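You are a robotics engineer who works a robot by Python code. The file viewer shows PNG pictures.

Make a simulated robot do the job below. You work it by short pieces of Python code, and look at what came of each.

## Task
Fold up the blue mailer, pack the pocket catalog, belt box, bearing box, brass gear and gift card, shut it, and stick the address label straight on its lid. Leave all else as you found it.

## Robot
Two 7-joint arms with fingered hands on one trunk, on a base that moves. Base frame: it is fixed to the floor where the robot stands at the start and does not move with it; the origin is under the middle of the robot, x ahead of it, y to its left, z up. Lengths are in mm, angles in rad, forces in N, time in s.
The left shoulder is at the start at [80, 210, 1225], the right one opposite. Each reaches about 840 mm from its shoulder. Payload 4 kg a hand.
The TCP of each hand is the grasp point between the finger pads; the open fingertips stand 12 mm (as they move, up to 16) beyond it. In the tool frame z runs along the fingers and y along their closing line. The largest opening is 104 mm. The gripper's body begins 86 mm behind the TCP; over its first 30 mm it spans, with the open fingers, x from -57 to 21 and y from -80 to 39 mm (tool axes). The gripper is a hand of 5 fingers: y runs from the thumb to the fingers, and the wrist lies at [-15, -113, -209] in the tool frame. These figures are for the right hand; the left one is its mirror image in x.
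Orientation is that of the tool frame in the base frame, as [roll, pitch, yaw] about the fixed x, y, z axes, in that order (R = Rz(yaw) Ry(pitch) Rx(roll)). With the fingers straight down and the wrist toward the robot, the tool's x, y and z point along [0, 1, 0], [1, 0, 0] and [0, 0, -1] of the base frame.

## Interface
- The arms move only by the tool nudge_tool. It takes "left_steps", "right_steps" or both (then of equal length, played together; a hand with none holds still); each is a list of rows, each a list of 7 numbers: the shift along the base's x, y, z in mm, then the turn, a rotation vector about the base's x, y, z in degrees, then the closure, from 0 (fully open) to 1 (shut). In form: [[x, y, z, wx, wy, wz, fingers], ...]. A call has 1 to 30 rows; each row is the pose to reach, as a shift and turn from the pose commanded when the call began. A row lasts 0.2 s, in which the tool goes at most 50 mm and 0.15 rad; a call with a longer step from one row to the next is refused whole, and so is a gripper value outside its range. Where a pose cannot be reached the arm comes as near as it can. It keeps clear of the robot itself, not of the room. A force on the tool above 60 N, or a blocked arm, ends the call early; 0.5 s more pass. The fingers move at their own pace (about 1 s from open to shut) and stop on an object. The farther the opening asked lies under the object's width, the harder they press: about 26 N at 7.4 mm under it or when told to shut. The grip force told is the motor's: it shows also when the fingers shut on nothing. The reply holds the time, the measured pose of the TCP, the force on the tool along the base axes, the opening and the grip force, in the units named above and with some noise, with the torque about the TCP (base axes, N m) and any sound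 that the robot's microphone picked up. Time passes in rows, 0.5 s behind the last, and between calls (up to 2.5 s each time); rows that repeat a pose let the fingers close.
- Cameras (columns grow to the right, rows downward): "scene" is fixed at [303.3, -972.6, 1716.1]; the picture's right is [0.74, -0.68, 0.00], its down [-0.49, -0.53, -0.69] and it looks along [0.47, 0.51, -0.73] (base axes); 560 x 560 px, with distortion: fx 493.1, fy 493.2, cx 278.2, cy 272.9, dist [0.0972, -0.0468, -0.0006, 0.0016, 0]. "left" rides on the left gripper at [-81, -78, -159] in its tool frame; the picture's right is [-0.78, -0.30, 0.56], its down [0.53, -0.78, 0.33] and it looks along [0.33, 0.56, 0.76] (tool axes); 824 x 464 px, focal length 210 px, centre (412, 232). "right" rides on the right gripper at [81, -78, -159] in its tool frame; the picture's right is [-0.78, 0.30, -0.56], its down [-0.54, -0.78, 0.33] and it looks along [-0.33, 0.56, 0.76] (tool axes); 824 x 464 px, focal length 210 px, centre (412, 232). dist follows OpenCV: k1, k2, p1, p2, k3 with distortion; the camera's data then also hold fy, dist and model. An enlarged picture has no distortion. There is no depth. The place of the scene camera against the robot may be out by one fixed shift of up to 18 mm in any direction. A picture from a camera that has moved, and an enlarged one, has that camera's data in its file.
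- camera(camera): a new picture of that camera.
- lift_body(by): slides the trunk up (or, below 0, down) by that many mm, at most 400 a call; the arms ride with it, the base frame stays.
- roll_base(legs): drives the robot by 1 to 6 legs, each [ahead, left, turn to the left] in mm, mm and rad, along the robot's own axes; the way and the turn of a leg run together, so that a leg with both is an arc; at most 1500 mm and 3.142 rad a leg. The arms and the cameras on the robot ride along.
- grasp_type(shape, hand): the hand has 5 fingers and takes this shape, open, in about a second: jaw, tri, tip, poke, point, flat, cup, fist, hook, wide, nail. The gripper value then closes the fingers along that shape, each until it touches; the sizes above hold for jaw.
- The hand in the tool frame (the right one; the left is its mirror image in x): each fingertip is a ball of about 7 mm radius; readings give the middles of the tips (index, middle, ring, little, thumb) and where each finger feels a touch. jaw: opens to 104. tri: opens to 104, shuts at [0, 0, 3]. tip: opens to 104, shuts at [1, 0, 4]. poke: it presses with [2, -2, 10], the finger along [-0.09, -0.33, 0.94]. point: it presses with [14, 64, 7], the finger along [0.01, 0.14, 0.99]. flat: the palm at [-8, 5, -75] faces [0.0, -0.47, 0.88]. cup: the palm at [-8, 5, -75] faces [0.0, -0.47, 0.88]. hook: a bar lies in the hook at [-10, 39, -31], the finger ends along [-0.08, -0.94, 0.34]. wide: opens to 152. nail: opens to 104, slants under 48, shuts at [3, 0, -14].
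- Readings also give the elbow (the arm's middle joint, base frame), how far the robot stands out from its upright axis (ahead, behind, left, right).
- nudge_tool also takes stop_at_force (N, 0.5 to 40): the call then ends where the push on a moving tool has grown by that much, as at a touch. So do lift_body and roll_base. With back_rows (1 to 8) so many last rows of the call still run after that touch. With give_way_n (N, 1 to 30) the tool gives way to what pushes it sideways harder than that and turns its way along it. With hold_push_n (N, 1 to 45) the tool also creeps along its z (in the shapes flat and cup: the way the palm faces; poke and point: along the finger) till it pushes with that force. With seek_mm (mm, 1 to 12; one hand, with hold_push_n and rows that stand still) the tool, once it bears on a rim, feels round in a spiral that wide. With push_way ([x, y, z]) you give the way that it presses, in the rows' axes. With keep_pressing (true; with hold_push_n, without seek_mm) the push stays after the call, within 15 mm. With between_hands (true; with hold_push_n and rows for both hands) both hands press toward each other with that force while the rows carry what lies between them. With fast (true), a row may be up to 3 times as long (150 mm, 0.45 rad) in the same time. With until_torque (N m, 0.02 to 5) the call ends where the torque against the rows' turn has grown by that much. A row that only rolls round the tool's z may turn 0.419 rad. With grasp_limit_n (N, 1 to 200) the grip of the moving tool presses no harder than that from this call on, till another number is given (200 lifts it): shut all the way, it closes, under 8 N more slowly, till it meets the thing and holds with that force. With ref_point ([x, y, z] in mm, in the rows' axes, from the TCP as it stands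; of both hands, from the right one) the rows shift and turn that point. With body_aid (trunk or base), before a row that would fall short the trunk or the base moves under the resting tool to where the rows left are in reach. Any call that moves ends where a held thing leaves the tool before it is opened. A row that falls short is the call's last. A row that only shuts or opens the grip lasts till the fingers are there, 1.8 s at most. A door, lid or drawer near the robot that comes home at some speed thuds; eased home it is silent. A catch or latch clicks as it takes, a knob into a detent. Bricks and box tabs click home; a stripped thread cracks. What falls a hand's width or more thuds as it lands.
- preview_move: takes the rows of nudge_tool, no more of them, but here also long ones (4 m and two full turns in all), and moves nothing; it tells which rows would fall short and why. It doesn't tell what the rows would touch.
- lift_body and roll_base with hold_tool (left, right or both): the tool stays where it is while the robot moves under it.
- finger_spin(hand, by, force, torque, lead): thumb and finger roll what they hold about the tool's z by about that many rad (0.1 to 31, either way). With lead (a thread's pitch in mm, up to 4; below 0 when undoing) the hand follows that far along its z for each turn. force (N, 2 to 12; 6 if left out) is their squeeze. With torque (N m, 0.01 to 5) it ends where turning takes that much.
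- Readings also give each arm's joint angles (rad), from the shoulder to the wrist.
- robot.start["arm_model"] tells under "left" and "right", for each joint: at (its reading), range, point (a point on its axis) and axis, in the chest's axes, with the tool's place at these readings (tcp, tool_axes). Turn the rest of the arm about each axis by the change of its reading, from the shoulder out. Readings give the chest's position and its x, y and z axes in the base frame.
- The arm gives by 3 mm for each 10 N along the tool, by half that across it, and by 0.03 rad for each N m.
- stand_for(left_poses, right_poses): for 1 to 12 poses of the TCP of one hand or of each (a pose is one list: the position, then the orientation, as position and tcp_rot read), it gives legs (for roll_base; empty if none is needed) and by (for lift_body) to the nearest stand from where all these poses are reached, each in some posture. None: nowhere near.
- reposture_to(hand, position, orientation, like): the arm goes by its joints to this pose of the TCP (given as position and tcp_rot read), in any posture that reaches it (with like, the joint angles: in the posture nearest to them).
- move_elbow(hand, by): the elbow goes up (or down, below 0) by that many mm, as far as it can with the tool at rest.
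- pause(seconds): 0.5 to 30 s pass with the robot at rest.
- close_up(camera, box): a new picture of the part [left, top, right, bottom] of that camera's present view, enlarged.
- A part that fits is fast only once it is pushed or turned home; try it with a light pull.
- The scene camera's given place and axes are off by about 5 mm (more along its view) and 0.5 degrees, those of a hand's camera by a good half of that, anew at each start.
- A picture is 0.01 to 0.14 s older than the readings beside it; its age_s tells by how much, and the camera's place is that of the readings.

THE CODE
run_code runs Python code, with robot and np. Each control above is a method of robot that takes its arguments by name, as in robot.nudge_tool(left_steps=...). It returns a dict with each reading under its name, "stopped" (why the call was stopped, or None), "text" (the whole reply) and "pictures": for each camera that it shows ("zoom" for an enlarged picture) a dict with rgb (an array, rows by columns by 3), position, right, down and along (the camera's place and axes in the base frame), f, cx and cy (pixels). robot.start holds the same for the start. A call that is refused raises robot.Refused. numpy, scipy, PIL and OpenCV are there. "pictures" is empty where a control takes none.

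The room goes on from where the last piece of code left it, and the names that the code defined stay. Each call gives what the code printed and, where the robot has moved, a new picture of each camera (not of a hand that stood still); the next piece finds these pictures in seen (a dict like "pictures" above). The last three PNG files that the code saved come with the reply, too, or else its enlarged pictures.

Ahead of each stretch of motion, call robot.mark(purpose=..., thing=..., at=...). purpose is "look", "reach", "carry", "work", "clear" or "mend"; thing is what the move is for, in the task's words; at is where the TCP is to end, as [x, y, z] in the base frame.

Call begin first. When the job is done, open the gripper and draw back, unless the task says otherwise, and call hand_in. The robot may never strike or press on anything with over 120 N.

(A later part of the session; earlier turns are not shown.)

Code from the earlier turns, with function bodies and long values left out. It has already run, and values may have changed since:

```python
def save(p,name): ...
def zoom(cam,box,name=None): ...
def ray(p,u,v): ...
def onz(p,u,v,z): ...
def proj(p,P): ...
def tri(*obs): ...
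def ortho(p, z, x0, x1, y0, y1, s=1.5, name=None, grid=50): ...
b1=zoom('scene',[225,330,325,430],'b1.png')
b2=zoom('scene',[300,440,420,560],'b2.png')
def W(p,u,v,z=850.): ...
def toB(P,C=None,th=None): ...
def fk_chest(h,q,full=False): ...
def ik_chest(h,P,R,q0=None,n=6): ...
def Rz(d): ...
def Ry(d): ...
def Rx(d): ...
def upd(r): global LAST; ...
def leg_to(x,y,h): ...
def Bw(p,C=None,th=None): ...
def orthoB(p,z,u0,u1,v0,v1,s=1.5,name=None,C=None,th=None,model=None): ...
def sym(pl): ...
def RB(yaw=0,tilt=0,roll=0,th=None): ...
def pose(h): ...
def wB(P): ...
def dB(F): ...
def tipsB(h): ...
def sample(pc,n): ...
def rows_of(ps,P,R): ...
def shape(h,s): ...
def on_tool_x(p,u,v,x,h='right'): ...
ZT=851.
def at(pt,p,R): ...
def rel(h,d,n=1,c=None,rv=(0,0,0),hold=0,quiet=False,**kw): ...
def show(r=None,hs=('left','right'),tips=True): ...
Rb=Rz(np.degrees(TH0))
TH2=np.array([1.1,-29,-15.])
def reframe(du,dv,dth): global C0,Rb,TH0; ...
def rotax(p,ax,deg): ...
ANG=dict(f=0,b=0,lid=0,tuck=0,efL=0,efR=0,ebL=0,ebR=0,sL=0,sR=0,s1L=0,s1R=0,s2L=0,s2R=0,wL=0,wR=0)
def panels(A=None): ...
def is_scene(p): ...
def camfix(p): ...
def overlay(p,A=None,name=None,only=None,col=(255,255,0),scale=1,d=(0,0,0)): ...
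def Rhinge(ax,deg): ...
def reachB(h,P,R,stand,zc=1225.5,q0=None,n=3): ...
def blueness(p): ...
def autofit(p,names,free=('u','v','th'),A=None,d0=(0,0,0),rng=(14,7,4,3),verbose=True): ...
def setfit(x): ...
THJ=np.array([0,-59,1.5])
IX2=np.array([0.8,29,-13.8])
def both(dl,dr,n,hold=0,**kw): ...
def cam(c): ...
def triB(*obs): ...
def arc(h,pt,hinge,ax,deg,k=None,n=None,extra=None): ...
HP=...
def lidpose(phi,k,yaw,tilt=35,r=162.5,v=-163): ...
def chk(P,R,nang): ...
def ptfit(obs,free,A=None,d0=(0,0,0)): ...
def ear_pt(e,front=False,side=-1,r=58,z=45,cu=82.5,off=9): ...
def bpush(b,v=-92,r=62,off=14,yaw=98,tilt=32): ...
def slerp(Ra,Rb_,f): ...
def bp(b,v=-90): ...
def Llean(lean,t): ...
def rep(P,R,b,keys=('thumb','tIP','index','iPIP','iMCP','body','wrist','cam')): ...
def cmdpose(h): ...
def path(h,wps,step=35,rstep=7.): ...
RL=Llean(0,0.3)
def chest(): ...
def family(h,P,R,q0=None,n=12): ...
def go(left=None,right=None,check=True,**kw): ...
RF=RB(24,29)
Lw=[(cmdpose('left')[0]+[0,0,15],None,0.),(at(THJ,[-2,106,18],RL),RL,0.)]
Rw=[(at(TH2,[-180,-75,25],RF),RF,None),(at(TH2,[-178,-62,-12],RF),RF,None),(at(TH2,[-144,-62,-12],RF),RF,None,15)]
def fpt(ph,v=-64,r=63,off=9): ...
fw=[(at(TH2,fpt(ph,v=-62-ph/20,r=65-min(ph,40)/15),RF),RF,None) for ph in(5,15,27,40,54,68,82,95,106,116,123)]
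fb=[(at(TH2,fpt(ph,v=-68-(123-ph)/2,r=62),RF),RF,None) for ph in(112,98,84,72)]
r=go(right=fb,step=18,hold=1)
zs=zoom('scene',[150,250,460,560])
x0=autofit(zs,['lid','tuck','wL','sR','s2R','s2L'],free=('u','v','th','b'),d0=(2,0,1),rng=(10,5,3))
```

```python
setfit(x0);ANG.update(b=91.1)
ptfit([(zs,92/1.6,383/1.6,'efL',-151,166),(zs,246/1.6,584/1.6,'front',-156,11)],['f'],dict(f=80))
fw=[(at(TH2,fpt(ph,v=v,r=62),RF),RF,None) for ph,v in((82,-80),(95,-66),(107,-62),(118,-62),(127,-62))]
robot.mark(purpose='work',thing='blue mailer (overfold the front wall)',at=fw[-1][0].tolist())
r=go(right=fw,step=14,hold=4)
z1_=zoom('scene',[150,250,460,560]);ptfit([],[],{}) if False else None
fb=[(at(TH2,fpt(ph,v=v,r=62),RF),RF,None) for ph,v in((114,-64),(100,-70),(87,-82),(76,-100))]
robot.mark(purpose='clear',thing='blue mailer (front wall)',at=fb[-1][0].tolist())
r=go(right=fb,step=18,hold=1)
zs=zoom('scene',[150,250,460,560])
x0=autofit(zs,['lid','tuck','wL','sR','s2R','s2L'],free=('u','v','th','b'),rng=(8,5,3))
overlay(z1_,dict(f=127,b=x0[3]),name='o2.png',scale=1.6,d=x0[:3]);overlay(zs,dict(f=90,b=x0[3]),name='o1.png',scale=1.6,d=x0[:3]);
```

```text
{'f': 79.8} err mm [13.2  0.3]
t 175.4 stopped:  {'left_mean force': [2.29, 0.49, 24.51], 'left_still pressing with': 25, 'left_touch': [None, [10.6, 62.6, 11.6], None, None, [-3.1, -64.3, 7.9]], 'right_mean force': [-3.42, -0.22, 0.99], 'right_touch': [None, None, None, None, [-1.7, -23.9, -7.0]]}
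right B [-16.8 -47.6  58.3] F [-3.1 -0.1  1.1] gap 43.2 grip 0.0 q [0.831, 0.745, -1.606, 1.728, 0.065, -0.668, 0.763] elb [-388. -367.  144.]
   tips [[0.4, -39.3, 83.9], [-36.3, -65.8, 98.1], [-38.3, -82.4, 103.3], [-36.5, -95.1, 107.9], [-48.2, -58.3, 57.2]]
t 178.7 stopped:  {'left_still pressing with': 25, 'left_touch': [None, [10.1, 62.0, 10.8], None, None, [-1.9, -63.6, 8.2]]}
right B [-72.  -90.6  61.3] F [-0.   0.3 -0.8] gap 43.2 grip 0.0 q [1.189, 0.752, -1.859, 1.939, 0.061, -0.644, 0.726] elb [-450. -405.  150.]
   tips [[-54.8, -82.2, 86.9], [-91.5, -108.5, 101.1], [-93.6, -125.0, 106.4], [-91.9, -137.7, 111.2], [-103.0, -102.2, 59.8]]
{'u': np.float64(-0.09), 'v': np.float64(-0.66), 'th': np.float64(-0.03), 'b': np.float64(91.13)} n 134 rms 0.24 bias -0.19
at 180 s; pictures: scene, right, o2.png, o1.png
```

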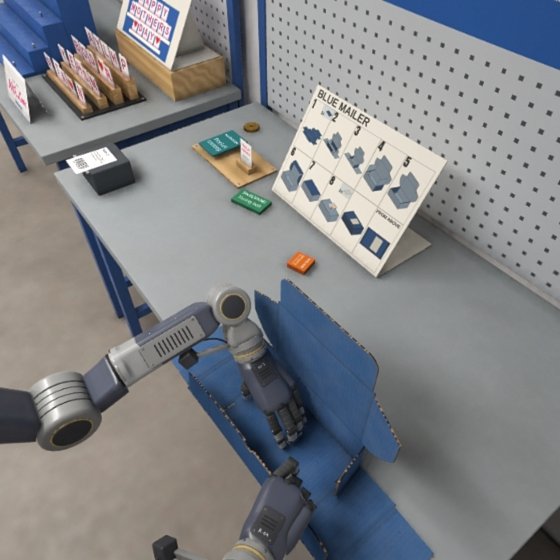

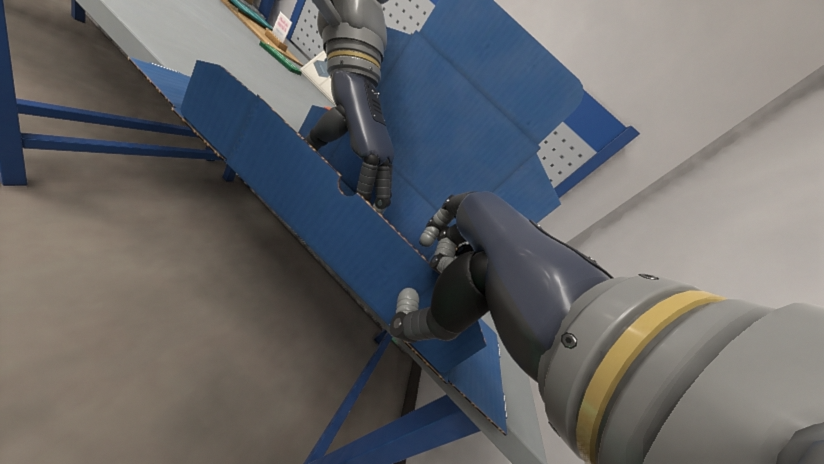

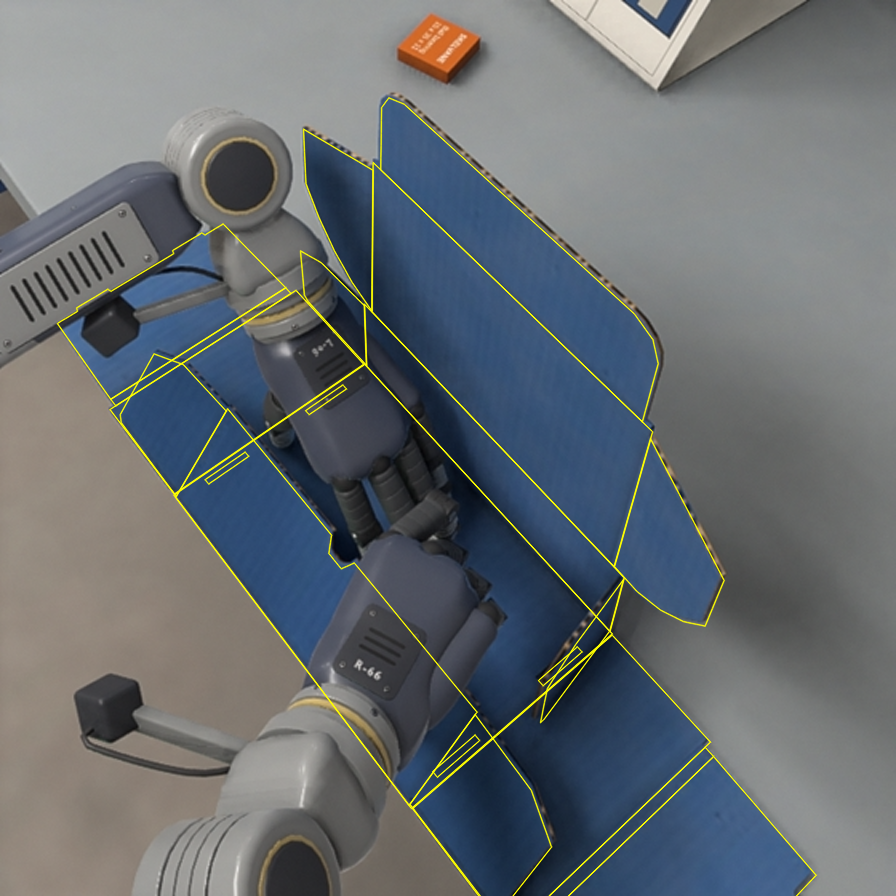

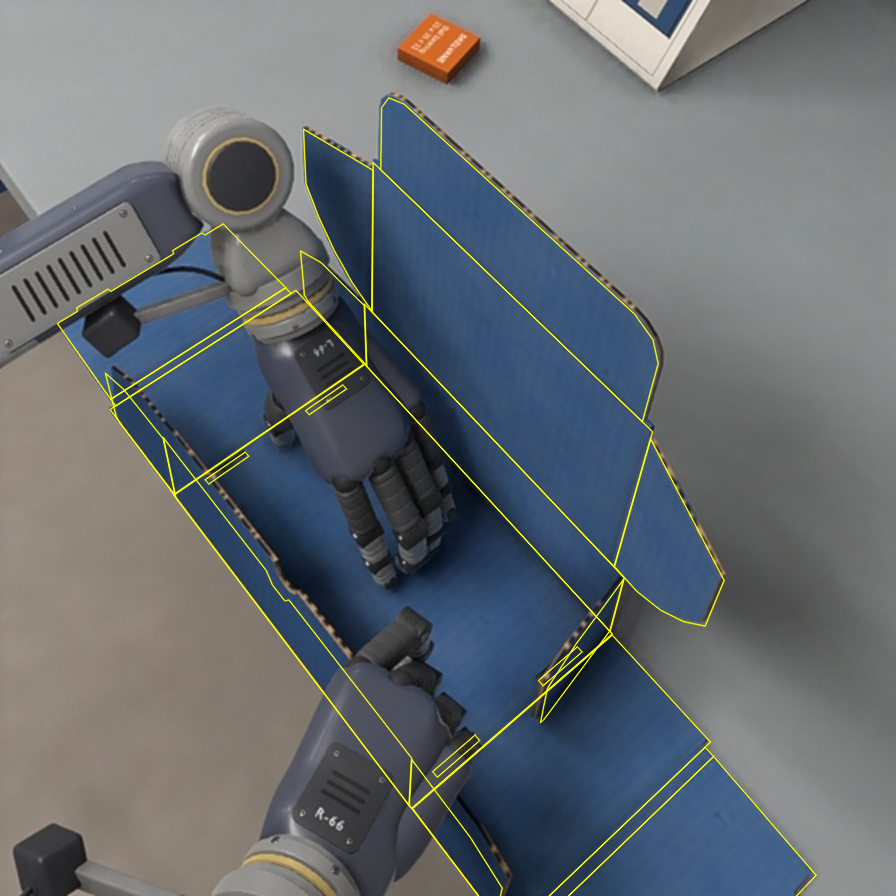

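```python
setfit(x0);ANG.update(f=96.5)
E=[wB(onz(camfix(p),u,v,ZT)) for p,u,v in[(b1,0,410),(b1,103,556),(b2,0,322),(b2,168,556)]];print(np.round(E,1))
RG=RB(55,35)
w=[(at(TH2,[-98,-172,54],RG),RG,None)]
earw=[(at(TH2,ear_pt(e,front=True,cu=76,z=54,r=54),RG),RG,None) for e in(5,20,35,50,65,80,95,108,120)]
robot.mark(purpose='work',thing='blue mailer (fold the front right ear in)',at=earw[-1][0].tolist())
r=go(right=[(*w[0],30)]+earw,step=15,hold=1)
```

```text
[[ -40.4  127.2    0. ]
 [ -43.9   61.6    0. ]
 [ -48.3 -104.8    0. ]
 [ -52.6 -196.5    0. ]]
t 184.3 stopped:  {'left_still pressing with': 25, 'left_touch': [None, [9.1, 60.6, 12.3], None, None, [-1.3, -59.4, 8.1]], 'right_touch': [None, None, None, None, [-4.1, -21.8, -8.0]]}
right B [ -5.6 -73.   59.1] F [-1.7 -0.4  3.2] gap 42.2 grip 0.0 q [0.782, 1.374, -2.079, 1.382, 0.457, 0.354, 0.862] elb [-311. -427.  313.]
   tips [[2.8, -59.0, 86.6], [-14.7, -102.0, 96.1], [-7.8, -117.4, 100.5], [0.2, -127.6, 104.8], [-22.6, -100.1, 55.5]]
at 184 s; pictures: scene, right, left
```

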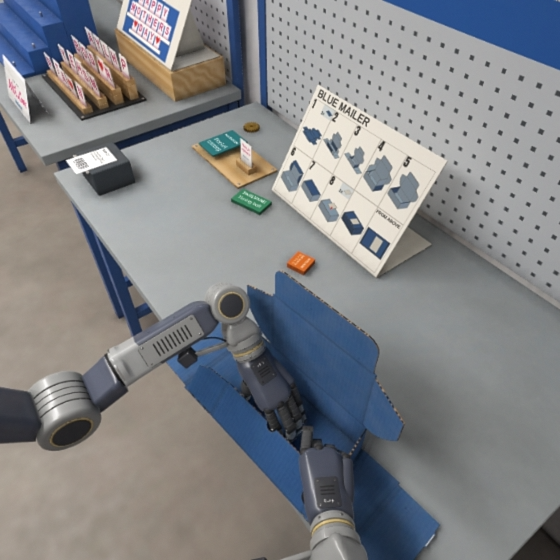

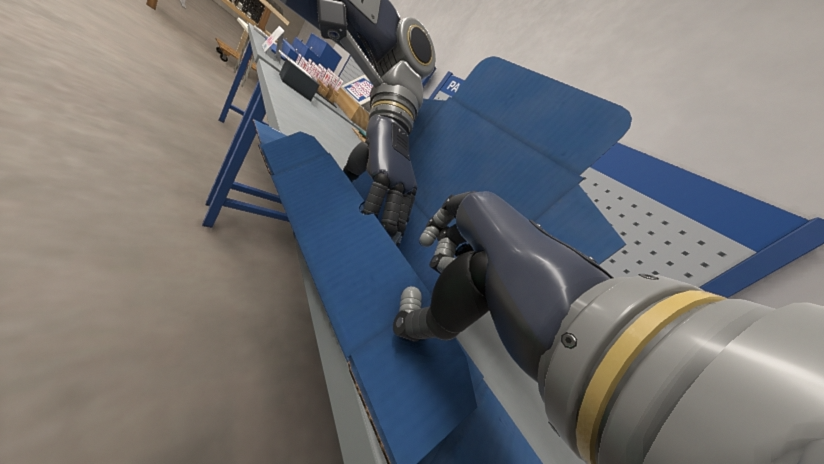

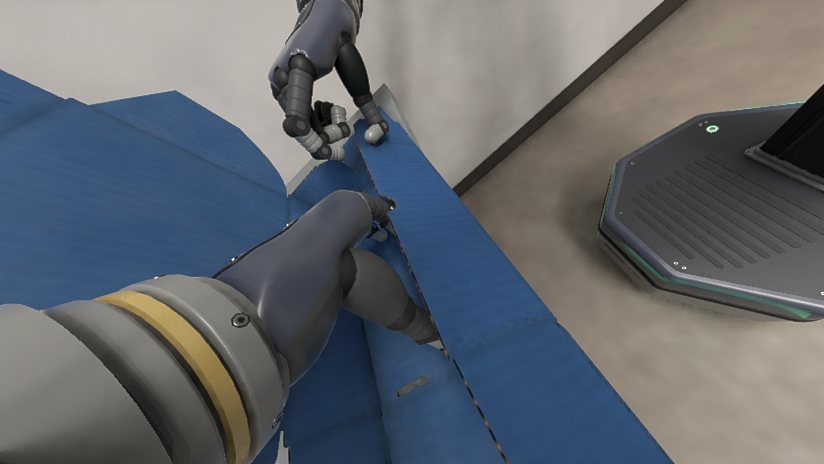

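```python
robot.mark(purpose='mend',thing='blue mailer (front right ear)',at=at(TH2,[-105,-150,55],RG).tolist())
r=go(right=[(at(TH2,[-55,-115,66],RG),RG,None),(at(TH2,[-100,-150,60],RG),RG,None)],step=18,hold=1)
zs=zoom('scene',[150,250,460,560])
x0=autofit(zs,['lid','tuck','wL','wR','sR','s2R','s2L'],free=('u','v','th','b'),d0=(5,0,5),rng=(25,12,8,5,3))
overlay(zs,dict(f=100,b=x0[3]),name='o1.png',scale=1.6,d=x0[:3]);
```

```text
t 186.3 stopped:  {'left_still pressing with': 25, 'left_touch': [None, [9.9, 62.1, 11.0], None, None, [-3.5, -62.3, 7.8]]}
right B [ -83.  -125.2   63.3] F [-0.   0.1  0.3] gap 43.3 grip 0.0 q [1.082, 1.41, -2.161, 1.635, 0.401, 0.386, 0.792] elb [-385. -477.  329.]
   tips [[-74.7, -111.1, 90.8], [-92.1, -154.1, 100.3], [-85.2, -169.6, 104.7], [-77.1, -179.7, 109.0], [-102.5, -152.2, 58.3]]
{'u': np.float64(14.0), 'v': np.float64(13.76), 'th': np.float64(5.17), 'b': np.float64(91.26)} n 167 rms 0.35 bias -0.28
at 187 s; pictures: scene, right, left, o1.png
```

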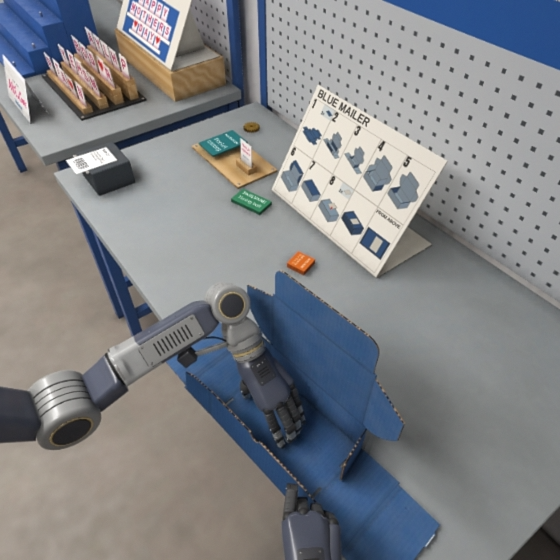

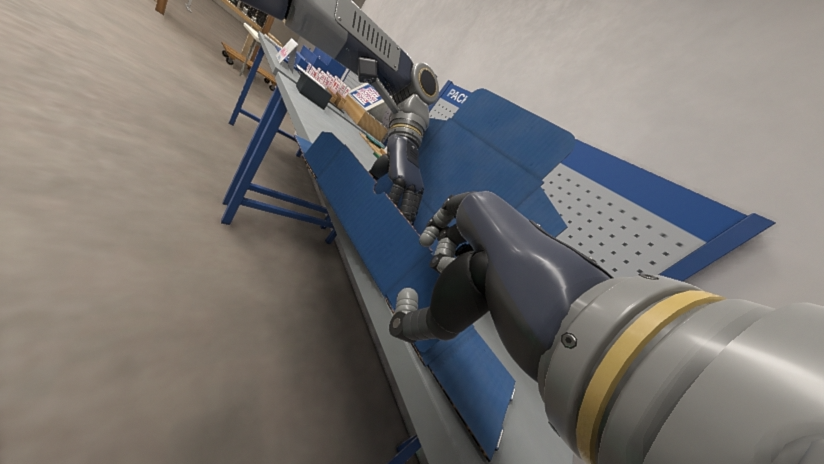

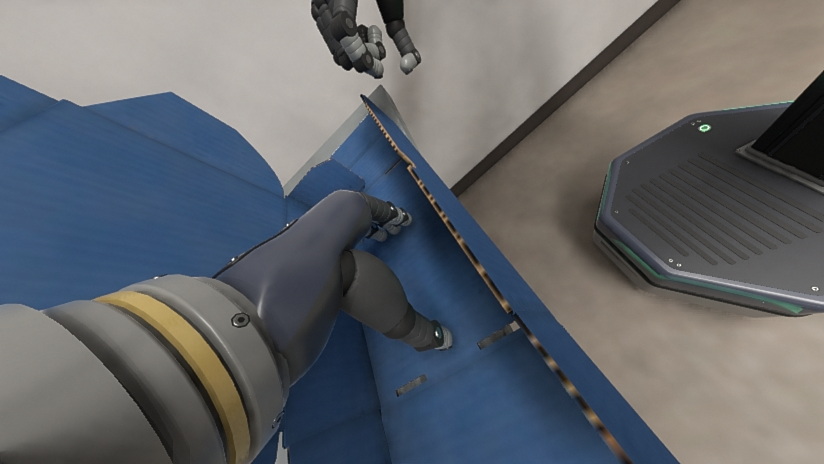

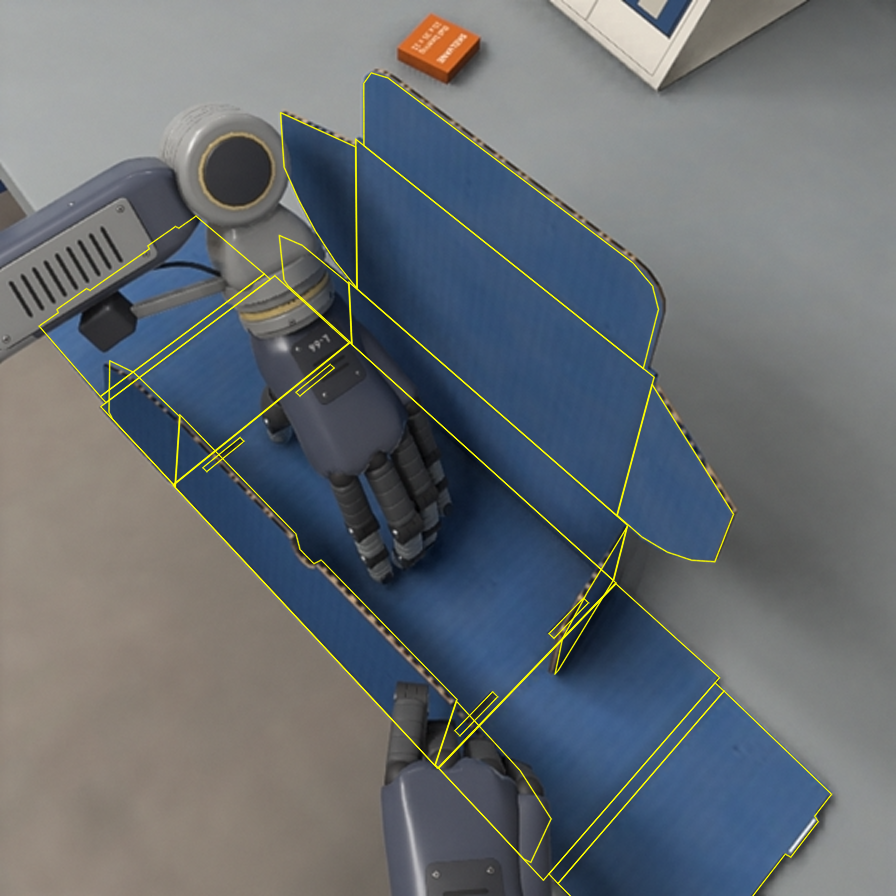

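```python
setfit(x0[:3]);ANG.update(f=99.5,b=91.2)
def edgeB(): return np.round([wB(onz(camfix(p),u,v,ZT)) for p,u,v in[(b1,0,410),(b1,103,556),(b2,0,322),(b2,168,556)]],1)
print(edgeB(),tipsB('left').round(0))
RH=RB(64,0)
Lw=[(cmdpose('left')[0]+[0,0,24],None,0.),(at(THJ,[-5,98,26],RB(-96)),RB(-96),0.)]
Rw=[(at(IX2,[-62,-106,104],slerp(pose('right')[1],RH,.5)),slerp(pose('right')[1],RH,.5),None),(at(IX2,[-57,-104,96],RH),RH,None),(at(IX2,[-57.5,-104,63],RH),RH,None,15)]
robot.mark(purpose='mend',thing='blue mailer (front wall)',at=Rw[-1][0].tolist())
r=go(Lw,Rw,step=30)
zr=zoom('right',[300,160,520,380],'zr.png')
```

```text
[[ -44.   117.9    0. ]
 [ -53.3   52.8    0. ]
 [ -72.7 -112.5    0. ]
 [ -85.3 -203.4    0. ]] [[-23. -16.  11.]
 [ -6. -18.   9.]
 [ 10. -20.  12.]
 [ 26. -19.  32.]
 [ -5. 100.  10.]]
t 192.4 stopped:  {}
left B [-15.5  39.8  19.3] F [-0.5  0.3  0.1] gap 104.1 grip 0.1 q [-0.056, 0.853, -0.045, 0.918, 0.677, -1.681, -1.353] elb [-273.  213.  150.]
   tips [[-27.5, -18.1, 16.5], [-10.8, -20.3, 14.4], [5.2, -22.1, 17.2], [21.4, -21.7, 36.9], [-9.3, 98.5, 17.7]]
right B [ -68.9 -131.4   48.7] F [-0.9 -0.6 -0.1] gap 43.3 grip 0.0 q [0.66, 1.628, -2.039, 1.36, -0.826, 0.646, 2.173] elb [-335. -389.  389.]
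   tips [[-56.9, -104.9, 61.9], [-62.0, -137.8, 95.6], [-51.2, -148.5, 104.3], [-40.4, -154.5, 110.0], [-82.9, -158.2, 63.6]]
at 192 s; pictures: scene, right, left, zr.png
```

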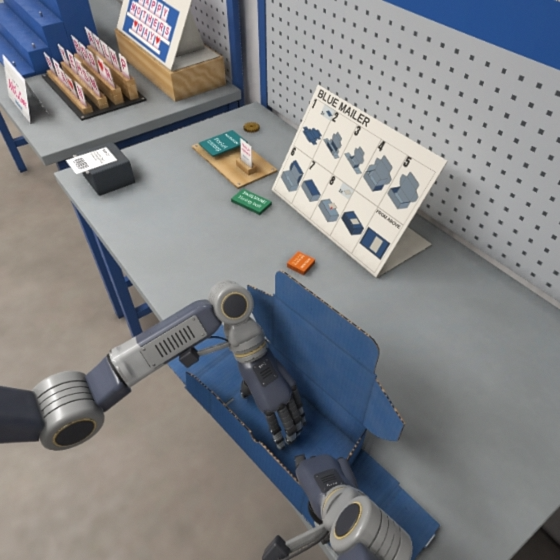

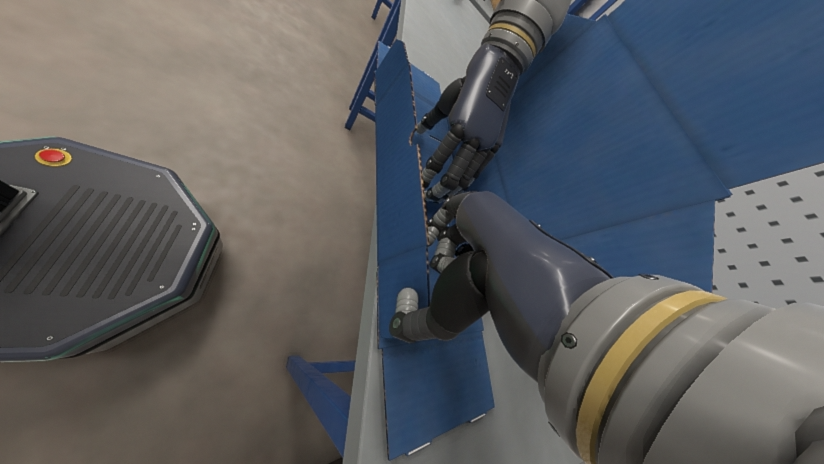

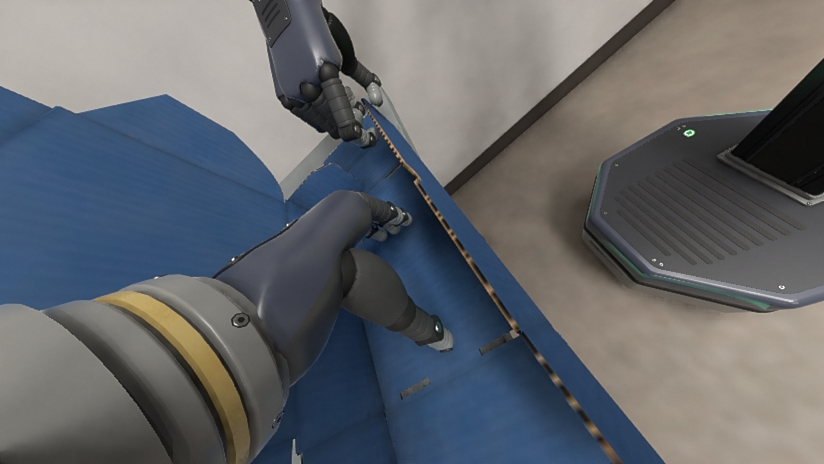

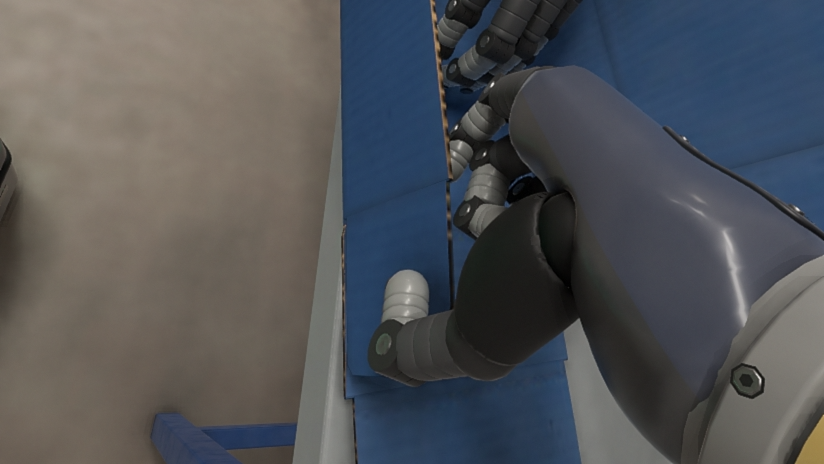

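```python
r=rel('right',[-38,-2,0],n=5,rv=(0,0,-6))
zs=zoom('scene',[130,250,440,560])
x0=autofit(zs,['lid','tuck','wL','wR','sR','s2R','s2L'],free=('u','v','th','b'),d0=(-15,0,-5),rng=(25,12,8,5,3))
overlay(zs,dict(f=96,b=x0[3]),name='o1.png',scale=1.6,d=x0[:3]);
```

```text
t 193.7 stopped:  {}
right B [-105.9 -133.7   47.8] F [ 0.8 -0.6  1.1] gap 43.3 grip 0.1 q [0.728, 1.724, -2.136, 1.573, -0.857, 0.452, 2.342] elb [-352. -399.  419.]
   tips [[-91.4, -108.5, 61.1], [-99.8, -140.9, 94.7], [-90.0, -152.6, 103.3], [-79.9, -159.8, 109.0], [-122.6, -159.0, 62.6]]
{'u': np.float64(-8.06), 'v': np.float64(-3.44), 'th': np.float64(-3.45), 'b': np.float64(91.03)} n 162 rms 0.31 bias -0.43
at 194 s; pictures: scene, right, o1.png
```

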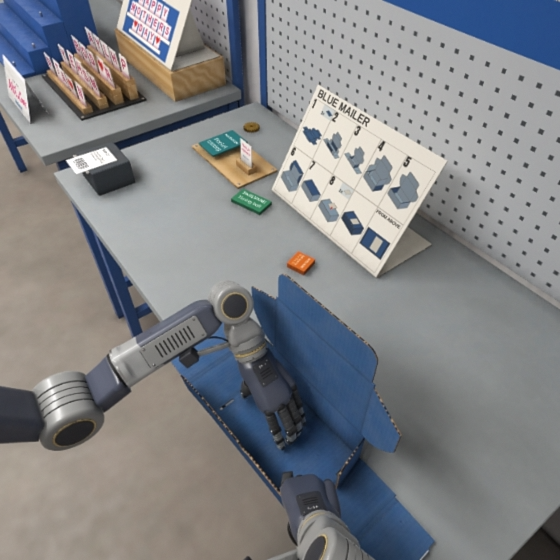

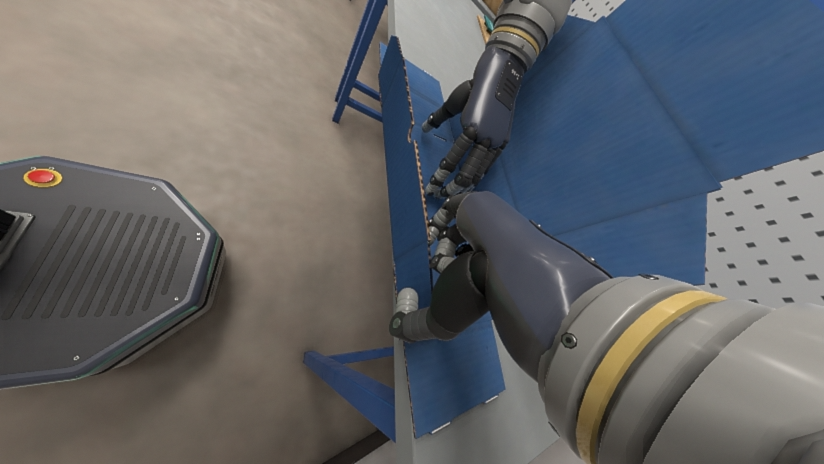

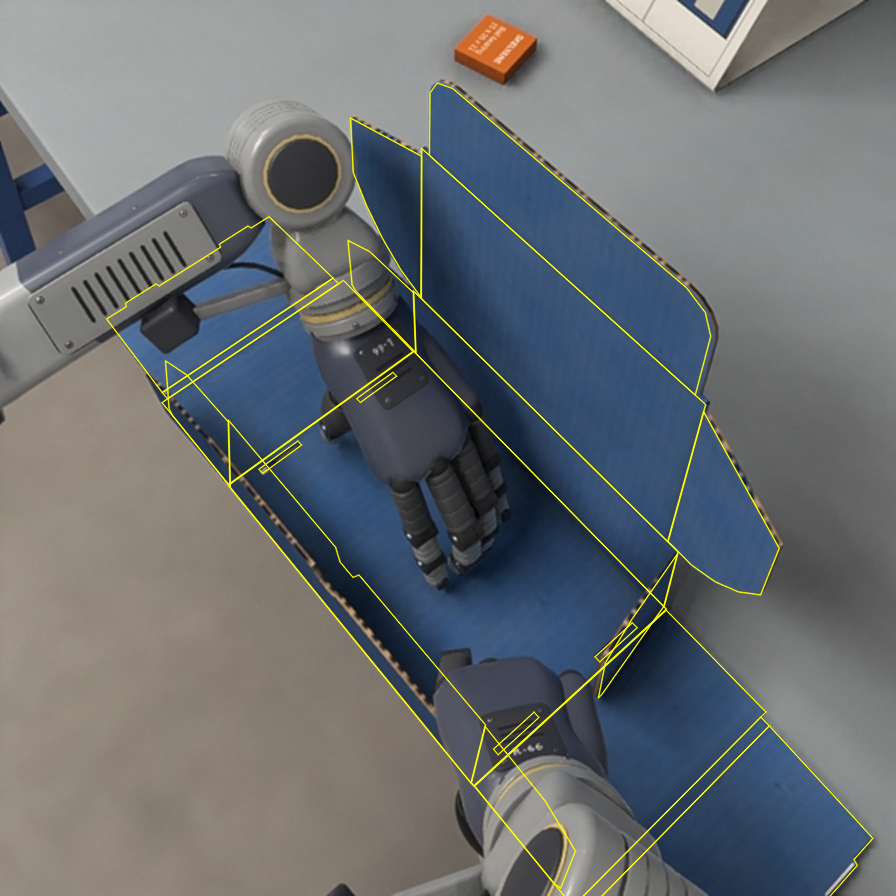

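```python
r=rel('right',[-15,0,0],n=3,rv=(0,0,-2))
zs=zoom('scene',[130,250,440,560])
x0=autofit(zs,['lid','tuck','wL','wR','sR','s2R','s2L'],free=('u','v','th','b'),d0=(-15,-6,-7),rng=(20,12,8,5,3))
overlay(zs,dict(f=85,b=x0[3]),name='o1.png',scale=1.6,d=x0[:3]);setfit(x0[:3]);print(edgeB());show(None)
```

```text
t 194.6 stopped:  {}
right B [-121.5 -133.1   49.4] F [ 0.4  0.7 -0.2] gap 43.4 grip 0.0 q [0.747, 1.752, -2.168, 1.646, -0.895, 0.387, 2.421] elb [-356. -404.  432.]
   tips [[-106.1, -108.5, 62.7], [-115.7, -141.7, 96.7], [-106.1, -152.7, 104.8], [-96.1, -160.2, 110.4], [-139.0, -157.8, 64.2]]
{'u': np.float64(-17.14), 'v': np.float64(-5.84), 'th': np.float64(-6.16), 'b': np.float64(90.95)} n 160 rms 0.29 bias -0.41
[[ -40.   120.2    0. ]
 [ -42.3   54.4    0. ]
 [ -43.8 -112.     0. ]
 [ -46.6 -203.7    0. ]]
left B [-3.3 43.1 18.6] F [ 0.  -0.2 -0.9] gap 104.1 grip 0.1 q [-0.058, 0.852, -0.045, 0.915, 0.677, -1.676, -1.354] elb [-279.  189.  153.]
   tips [[-8.9, -15.8, 15.8], [7.8, -16.2, 13.7], [24.0, -16.3, 16.5], [40.1, -14.2, 36.2], [-3.4, 102.1, 17.0]]
right B [ -90.1 -137.7   49.4] F [ 0.3  0.7 -0.2] gap 43.4 grip 0.0 q [0.747, 1.752, -2.168, 1.646, -0.895, 0.387, 2.421] elb [-294. -432.  432.]
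   tips [[-77.4, -111.6, 62.7], [-83.4, -145.7, 96.7], [-72.7, -155.5, 104.8], [-62.0, -161.9, 110.4], [-104.9, -164.2, 64.2]]
at 195 s; pictures: scene, right, o1.png
```

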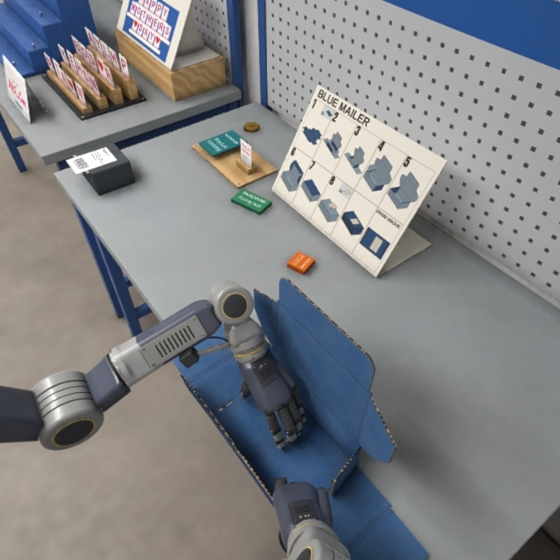

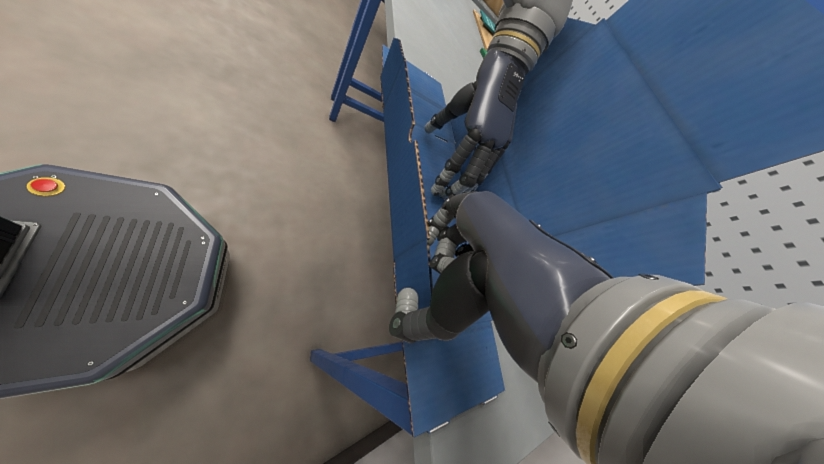

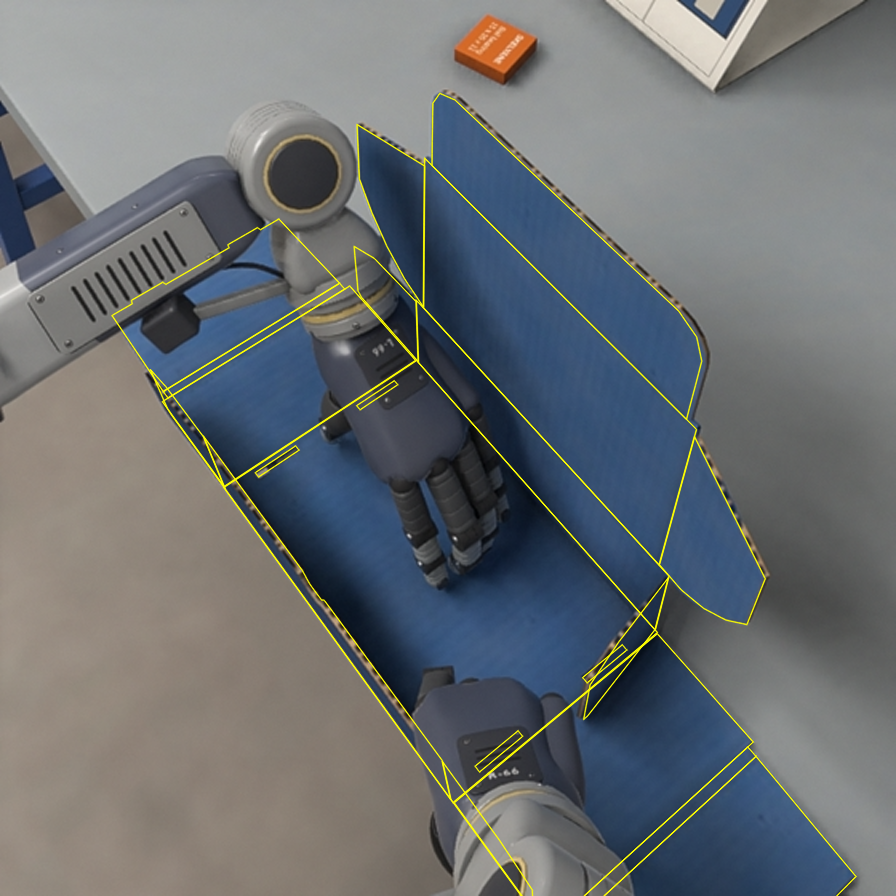

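```python
robot.mark(purpose='work',thing='blue mailer (hold its base down)',at=Bw([10,46,11]).tolist())
RL=Llean(0,0.8)
r=go(left=[(at(THJ,[10,105,14],RL),RL,0.)],step=15,quiet=True)
r=rel('left',[0,0,-4],n=1,hold=3,hold_push_n=22,push_way=[0,0,-1],keep_pressing=True)
def thumb_yaw(p,yaw,tilt=0): R=RB(yaw,tilt);return (at(TH2,p,R),R,None)
earw=[thumb_yaw([-93,-165,63],73),thumb_yaw([-79,-166,63],87),thumb_yaw([-64,-163,62],102),thumb_yaw([-47,-152,61],108),thumb_yaw([-35,-138,60],106,4),thumb_yaw([-30,-122,59],102,9),thumb_yaw([-33,-103,58],98,14)]
for p_,R_,_ in earw: print({k:wB(p_+R_@np.array(v)).round(0).tolist() for k,v in HP.items() if k in('thumb','index','mDIP','lside','wrist')})
robot.mark(purpose='work',thing='blue mailer (fold the front right ear in)',at=earw[-1][0].tolist())
r=go(right=earw,step=14,hold=2)
```

```text
t 196.5 stopped:  {'left_mean force': [-1.61, 1.99, 18.0], 'left_still pressing with': 22, 'left_touch': [None, [6.8, 62.1, 11.1], None, None, [-2.5, -64.3, 6.9]], 'right_mean force': [0.93, -0.34, -0.62], 'right_touch': [[7.0, 25.6, -12.3], None, None, None, None]}
left B [10.1 45.2 10.7] F [-3.2  2.6 21.8] gap 97.4 grip 0.1 q [-0.044, 0.869, -0.031, 0.831, 0.7, -1.604, -1.436] elb [-274.  193.  155.]
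   tips [[4.3, -13.8, 10.1], [20.2, -14.3, 10.1], [37.2, -14.3, 12.0], [52.5, -11.4, 32.2], [10.9, 105.7, 7.8]]
{'thumb': [-93.0, -165.0, 63.0], 'index': [-76.0, -110.0, 62.0], 'mDIP': [-70.0, -129.0, 84.0], 'wrist': [-102.0, -250.0, 257.0], 'lside': [-22.0, -135.0, 118.0]}
{'thumb': [-79.0, -166.0, 63.0], 'index': [-76.0, -108.0, 62.0], 'mDIP': [-66.0, -126.0, 84.0], 'wrist': [-67.0, -251.0, 257.0], 'lside': [-17.0, -120.0, 118.0]}
{'thumb': [-64.0, -163.0, 62.0], 'index': [-76.0, -106.0, 61.0], 'mDIP': [-62.0, -121.0, 83.0], 'wrist': [-31.0, -242.0, 256.0], 'lside': [-16.0, -103.0, 117.0]}
{'thumb': [-47.0, -152.0, 61.0], 'index': [-65.0, -97.0, 60.0], 'mDIP': [-49.0, -110.0, 82.0], 'wrist': [-6.0, -227.0, 255.0], 'lside': [-6.0, -87.0, 116.0]}
{'thumb': [-35.0, -138.0, 60.0], 'index': [-51.0, -82.0, 63.0], 'mDIP': [-35.0, -97.0, 84.0], 'wrist': [7.0, -227.0, 248.0], 'lside': [9.0, -78.0, 118.0]}
{'thumb': [-30.0, -122.0, 59.0], 'index': [-42.0, -66.0, 67.0], 'mDIP': [-27.0, -83.0, 86.0], 'wrist': [9.0, -229.0, 237.0], 'lside': [20.0, -71.0, 121.0]}
{'thumb': [-33.0, -103.0, 58.0], 'index': [-41.0, -47.0, 71.0], 'mDIP': [-27.0, -67.0, 88.0], 'wrist': [1.0, -228.0, 226.0], 'lside': [21.0, -61.0, 123.0]}
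t 200.5 stopped:  {'left_mean force': [-4.58, 5.49, 23.35], 'left_still pressing with': 22, 'left_touch': [None, [7.4, 63.2, 12.0], None, None, [-2.2, -63.9, 6.9]], 'right_mean force': [-0.05, -1.0, -0.22], 'right_touch': [None, None, None, None, [6.8, -24.9, -7.9]]}
right B [-35.1 -70.9  49.9] F [-0.1 -0.6 -0.1] gap 43.9 grip 0.1 q [0.487, 1.367, -1.78, 0.944, -0.674, 1.133, 1.541] elb [-248. -377.  308.]
   tips [[-39.8, -47.2, 71.2], [-23.8, -84.5, 95.1], [-9.2, -87.9, 102.1], [3.4, -88.2, 107.6], [-32.6, -102.3, 58.1]]
at 201 s; pictures: scene, right, left
```

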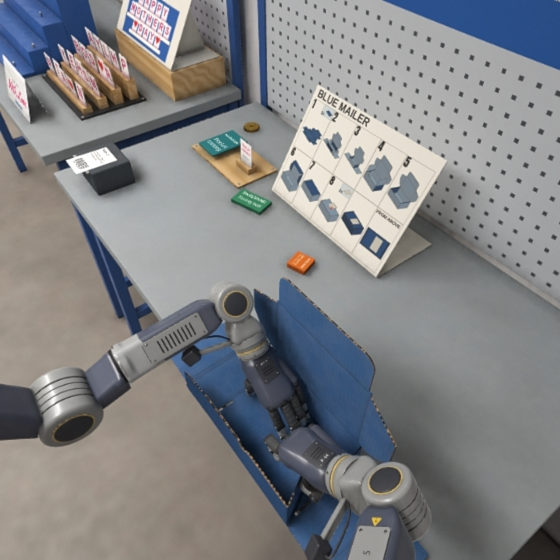

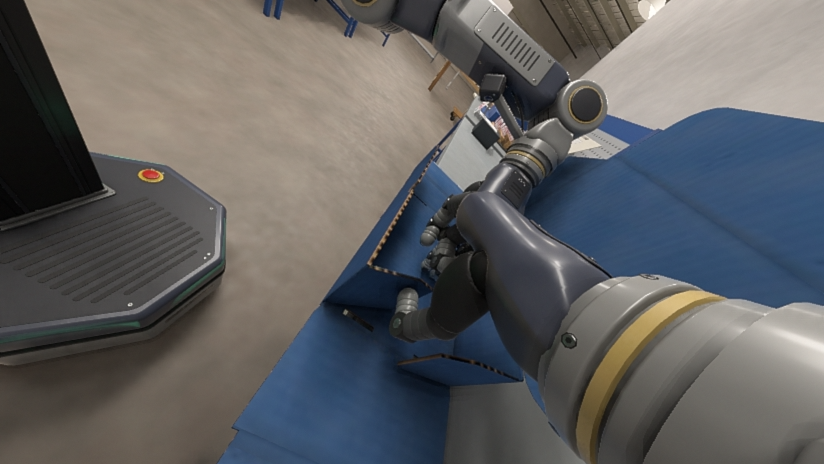

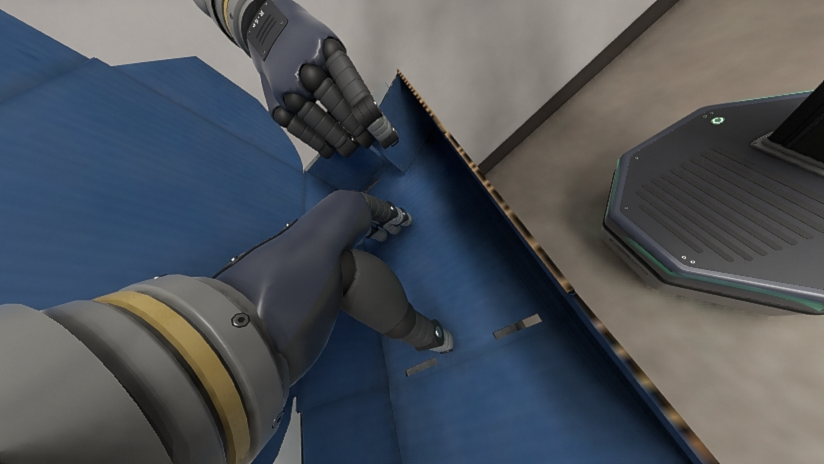

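```python
RS=RB(35,29)
Rw=[(*thumb_yaw([-33,-135,63],96,16),20),thumb_yaw([-42,-175,88],88,20),thumb_yaw([-100,-246,40],45,27),(at(TH2,[-98,-246,-12],RS),RS,None),(at(TH2,[-61,-246,-12],RS),RS,None,15)]
robot.mark(purpose='reach',thing='blue mailer (right side flap)',at=Rw[-1][0].tolist())
r=go(right=Rw,step=32)
robot.mark(purpose='work',thing='blue mailer (hold its base and lid)',at=Bw([11,46,11]).tolist())
rows=[[*map(float,Rb@np.array([0.3*k,0,0])),*map(float,Rb@np.array([0,3.*k,0])),0.] for k in(1,2,3,3)]
r=upd(robot.nudge_tool(left_steps=rows,hold_push_n=22,push_way=[0,0,-1],keep_pressing=True));show(r,['left'])
zs=zoom('scene',[150,250,460,560])
x0=autofit(zs,['lid','tuck','wR','sR','s2R','s2L'],free=('u','v','th','b','lid','wR'),A=dict(b=88),rng=(12,8,5,3))
overlay(zs,dict(f=91,b=x0[3],lid=x0[4],wR=x0[5],efR=80),name='o1.png',scale=1.6,d=x0[:3]);
```

```text
t 205.4 stopped:  {'left_still pressing with': 22, 'left_touch': [None, [7.2, 61.3, 11.6], None, None, [-3.1, -66.1, 6.6]], 'right_touch': [None, None, None, None, [-8.2, -40.0, -36.0]]}
right B [ -34.6 -230.1  -12.2] F [-0.8 -0.1 -0.4] gap 43.4 grip 0.1 q [1.29, 1.038, -1.962, 1.464, -0.712, 0.22, 1.662] elb [-444. -474.  220.]
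   tips [[-20.7, -219.0, 14.7], [-50.7, -253.0, 27.4], [-48.5, -268.6, 32.7], [-44.1, -280.7, 37.3], [-62.9, -248.5, -12.6]]
t 207.2 stopped:  {'left_still pressing with': 22, 'left_touch': [None, [14.6, 62.5, 11.3], None, None, [4.5, -64.3, 7.3]], 'right_touch': [None, None, None, None, [-8.1, -40.8, -35.8]]}
left B [12.8 46.1 12.5] F [-2.1  4.8 24. ] gap 95.1 grip 0.1 q [-0.044, 1.021, -0.021, 0.548, 0.716, -1.632, -1.436] elb [-243.  190.  194.]
   tips [[6.8, -12.8, 13.4], [22.2, -12.3, 9.6], [39.5, -13.5, 10.3], [57.8, -10.5, 27.9], [12.8, 105.4, 9.0]]
{'u': np.float64(0.01), 'v': np.float64(-0.17), 'th': np.float64(0.11), 'b': np.float64(89.08), 'lid': np.float64(-3.01), 'wR': np.float64(12.23)} n 178 rms 0.38 bias -0.61
at 208 s; pictures: scene, right, left, o1.png
```

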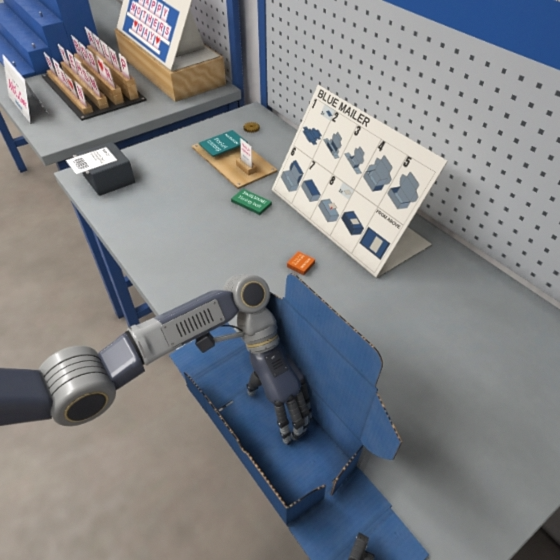

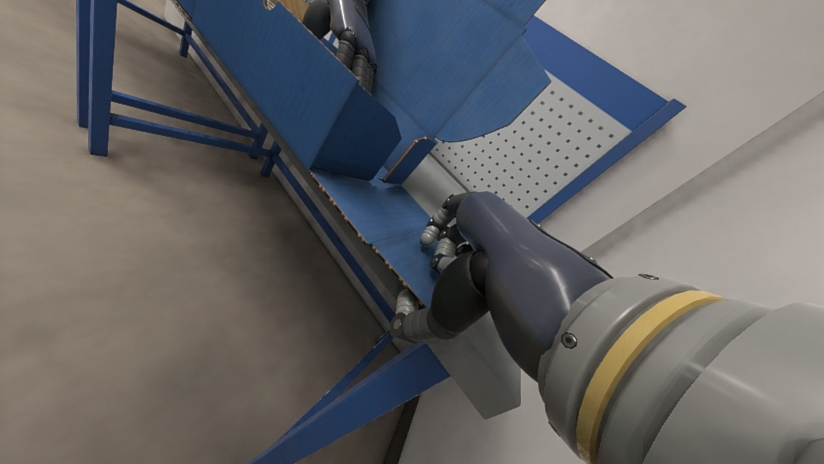

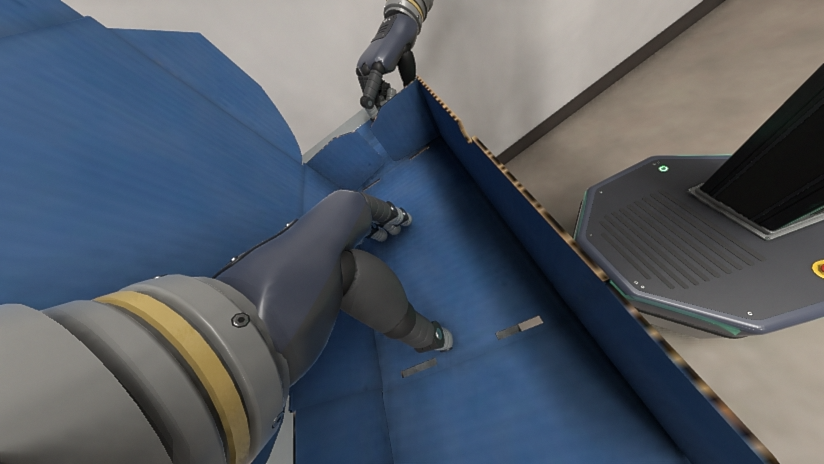

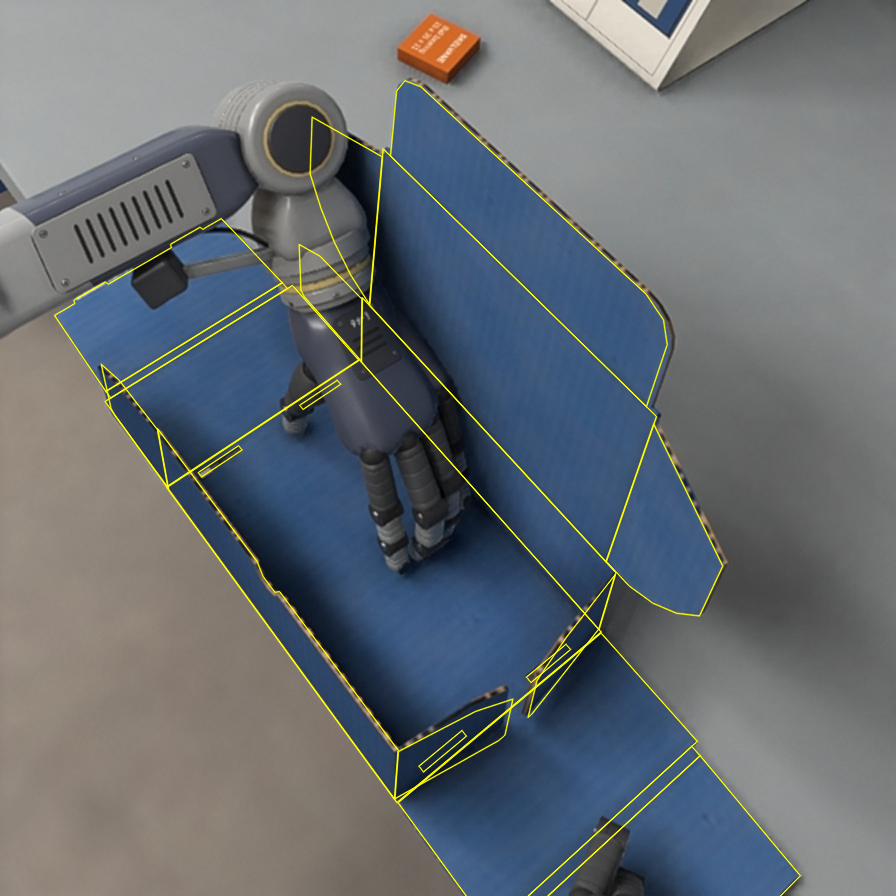

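```python
ANG.update(f=91,efR=88)
rows=[[*map(float,Rb@np.array([0.2*k,0,0])),*map(float,Rb@np.array([0,2.*k,0])),0.] for k in(1,2,2)]
r=upd(robot.nudge_tool(left_steps=rows,hold_push_n=22,push_way=[0,0,-1],keep_pressing=True));show(r,['left'],False)
def spt(ph,side=-1,u=-62.5,r=125,off=9):
    a=np.radians(ph);return [u,side*(121.5+r*np.cos(a)+off*np.sin(a)),1.5+r*np.sin(a)-off*np.cos(a)]
def sw(ph,k):
    R=Rhinge((-1,0,0),k)@RS;return (at(TH2,spt(ph),R),R,None)
lw=[sw(ph,ph*0.55) for ph in(4,12,22,33,44,55)]
robot.mark(purpose='work',thing='blue mailer (fold the right side up)',at=sw(97,53)[0].tolist())
r=go(right=lw,step=20)
zs=zoom('scene',[150,250,460,560])
x0=autofit(zs,['lid','tuck','wR'],free=('b','lid','wR'),A=dict(b=88,lid=-4),rng=(12,8,5,3))
A_=dict(b=x0[0],lid=x0[1],wR=x0[2],sR=50,s1R=5,s2R=5);print(panels(A_)[0]['wR'].round(1))
overlay(zs,A_,name='o1.png',scale=1.6);
```

```text
t 211.2 stopped:  {'left_still pressing with': 22, 'left_touch': [None, [15.0, 61.7, 11.3], None, None, [3.8, -63.2, 6.0]], 'right_touch': [None, None, None, None, [-7.9, -40.7, -36.5]]}
left B [12.2 45.7 12.2] F [-1.4  2.8 21.4] gap 94.2 grip 0.1 q [-0.044, 1.107, -0.017, 0.384, 0.719, -1.627, -1.445] elb [-228.  187.  213.]
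t 215.0 stopped:  {'left_still pressing with': 22, 'left_touch': [None, [15.2, 62.0, 11.6], None, None, [4.1, -62.7, 8.0]], 'right_touch': [None, None, None, None, [4.2, -24.6, -18.8]]}
right B [ -36.  -184.    93.1] F [ 0.9 -1.4 -0.8] gap 44.1 grip 0.0 q [0.932, 1.574, -1.958, 1.888, 0.511, -0.623, 0.714] elb [-333. -471.  371.]
   tips [[-22.2, -160.7, 110.7], [-52.0, -183.8, 138.9], [-49.7, -194.6, 151.3], [-45.3, -202.7, 161.4], [-63.2, -200.1, 101.4]]
{'b': np.float64(83.41), 'lid': np.float64(-0.99), 'wR': np.float64(12.97)} n 98 rms 0.36 bias -0.17
[[  88.  -111.    79. ]
 [  84.5 -131.5   88.5]
 [  82.2 -150.   104. ]
 [  81.2 -165.6  123.3]
 [  81.2 -178.2  145.5]
 [  88.2 -178.2  198. ]
 [ 106.8 -111.   220.7]]
at 216 s; pictures: scene, right, left, o1.png
```

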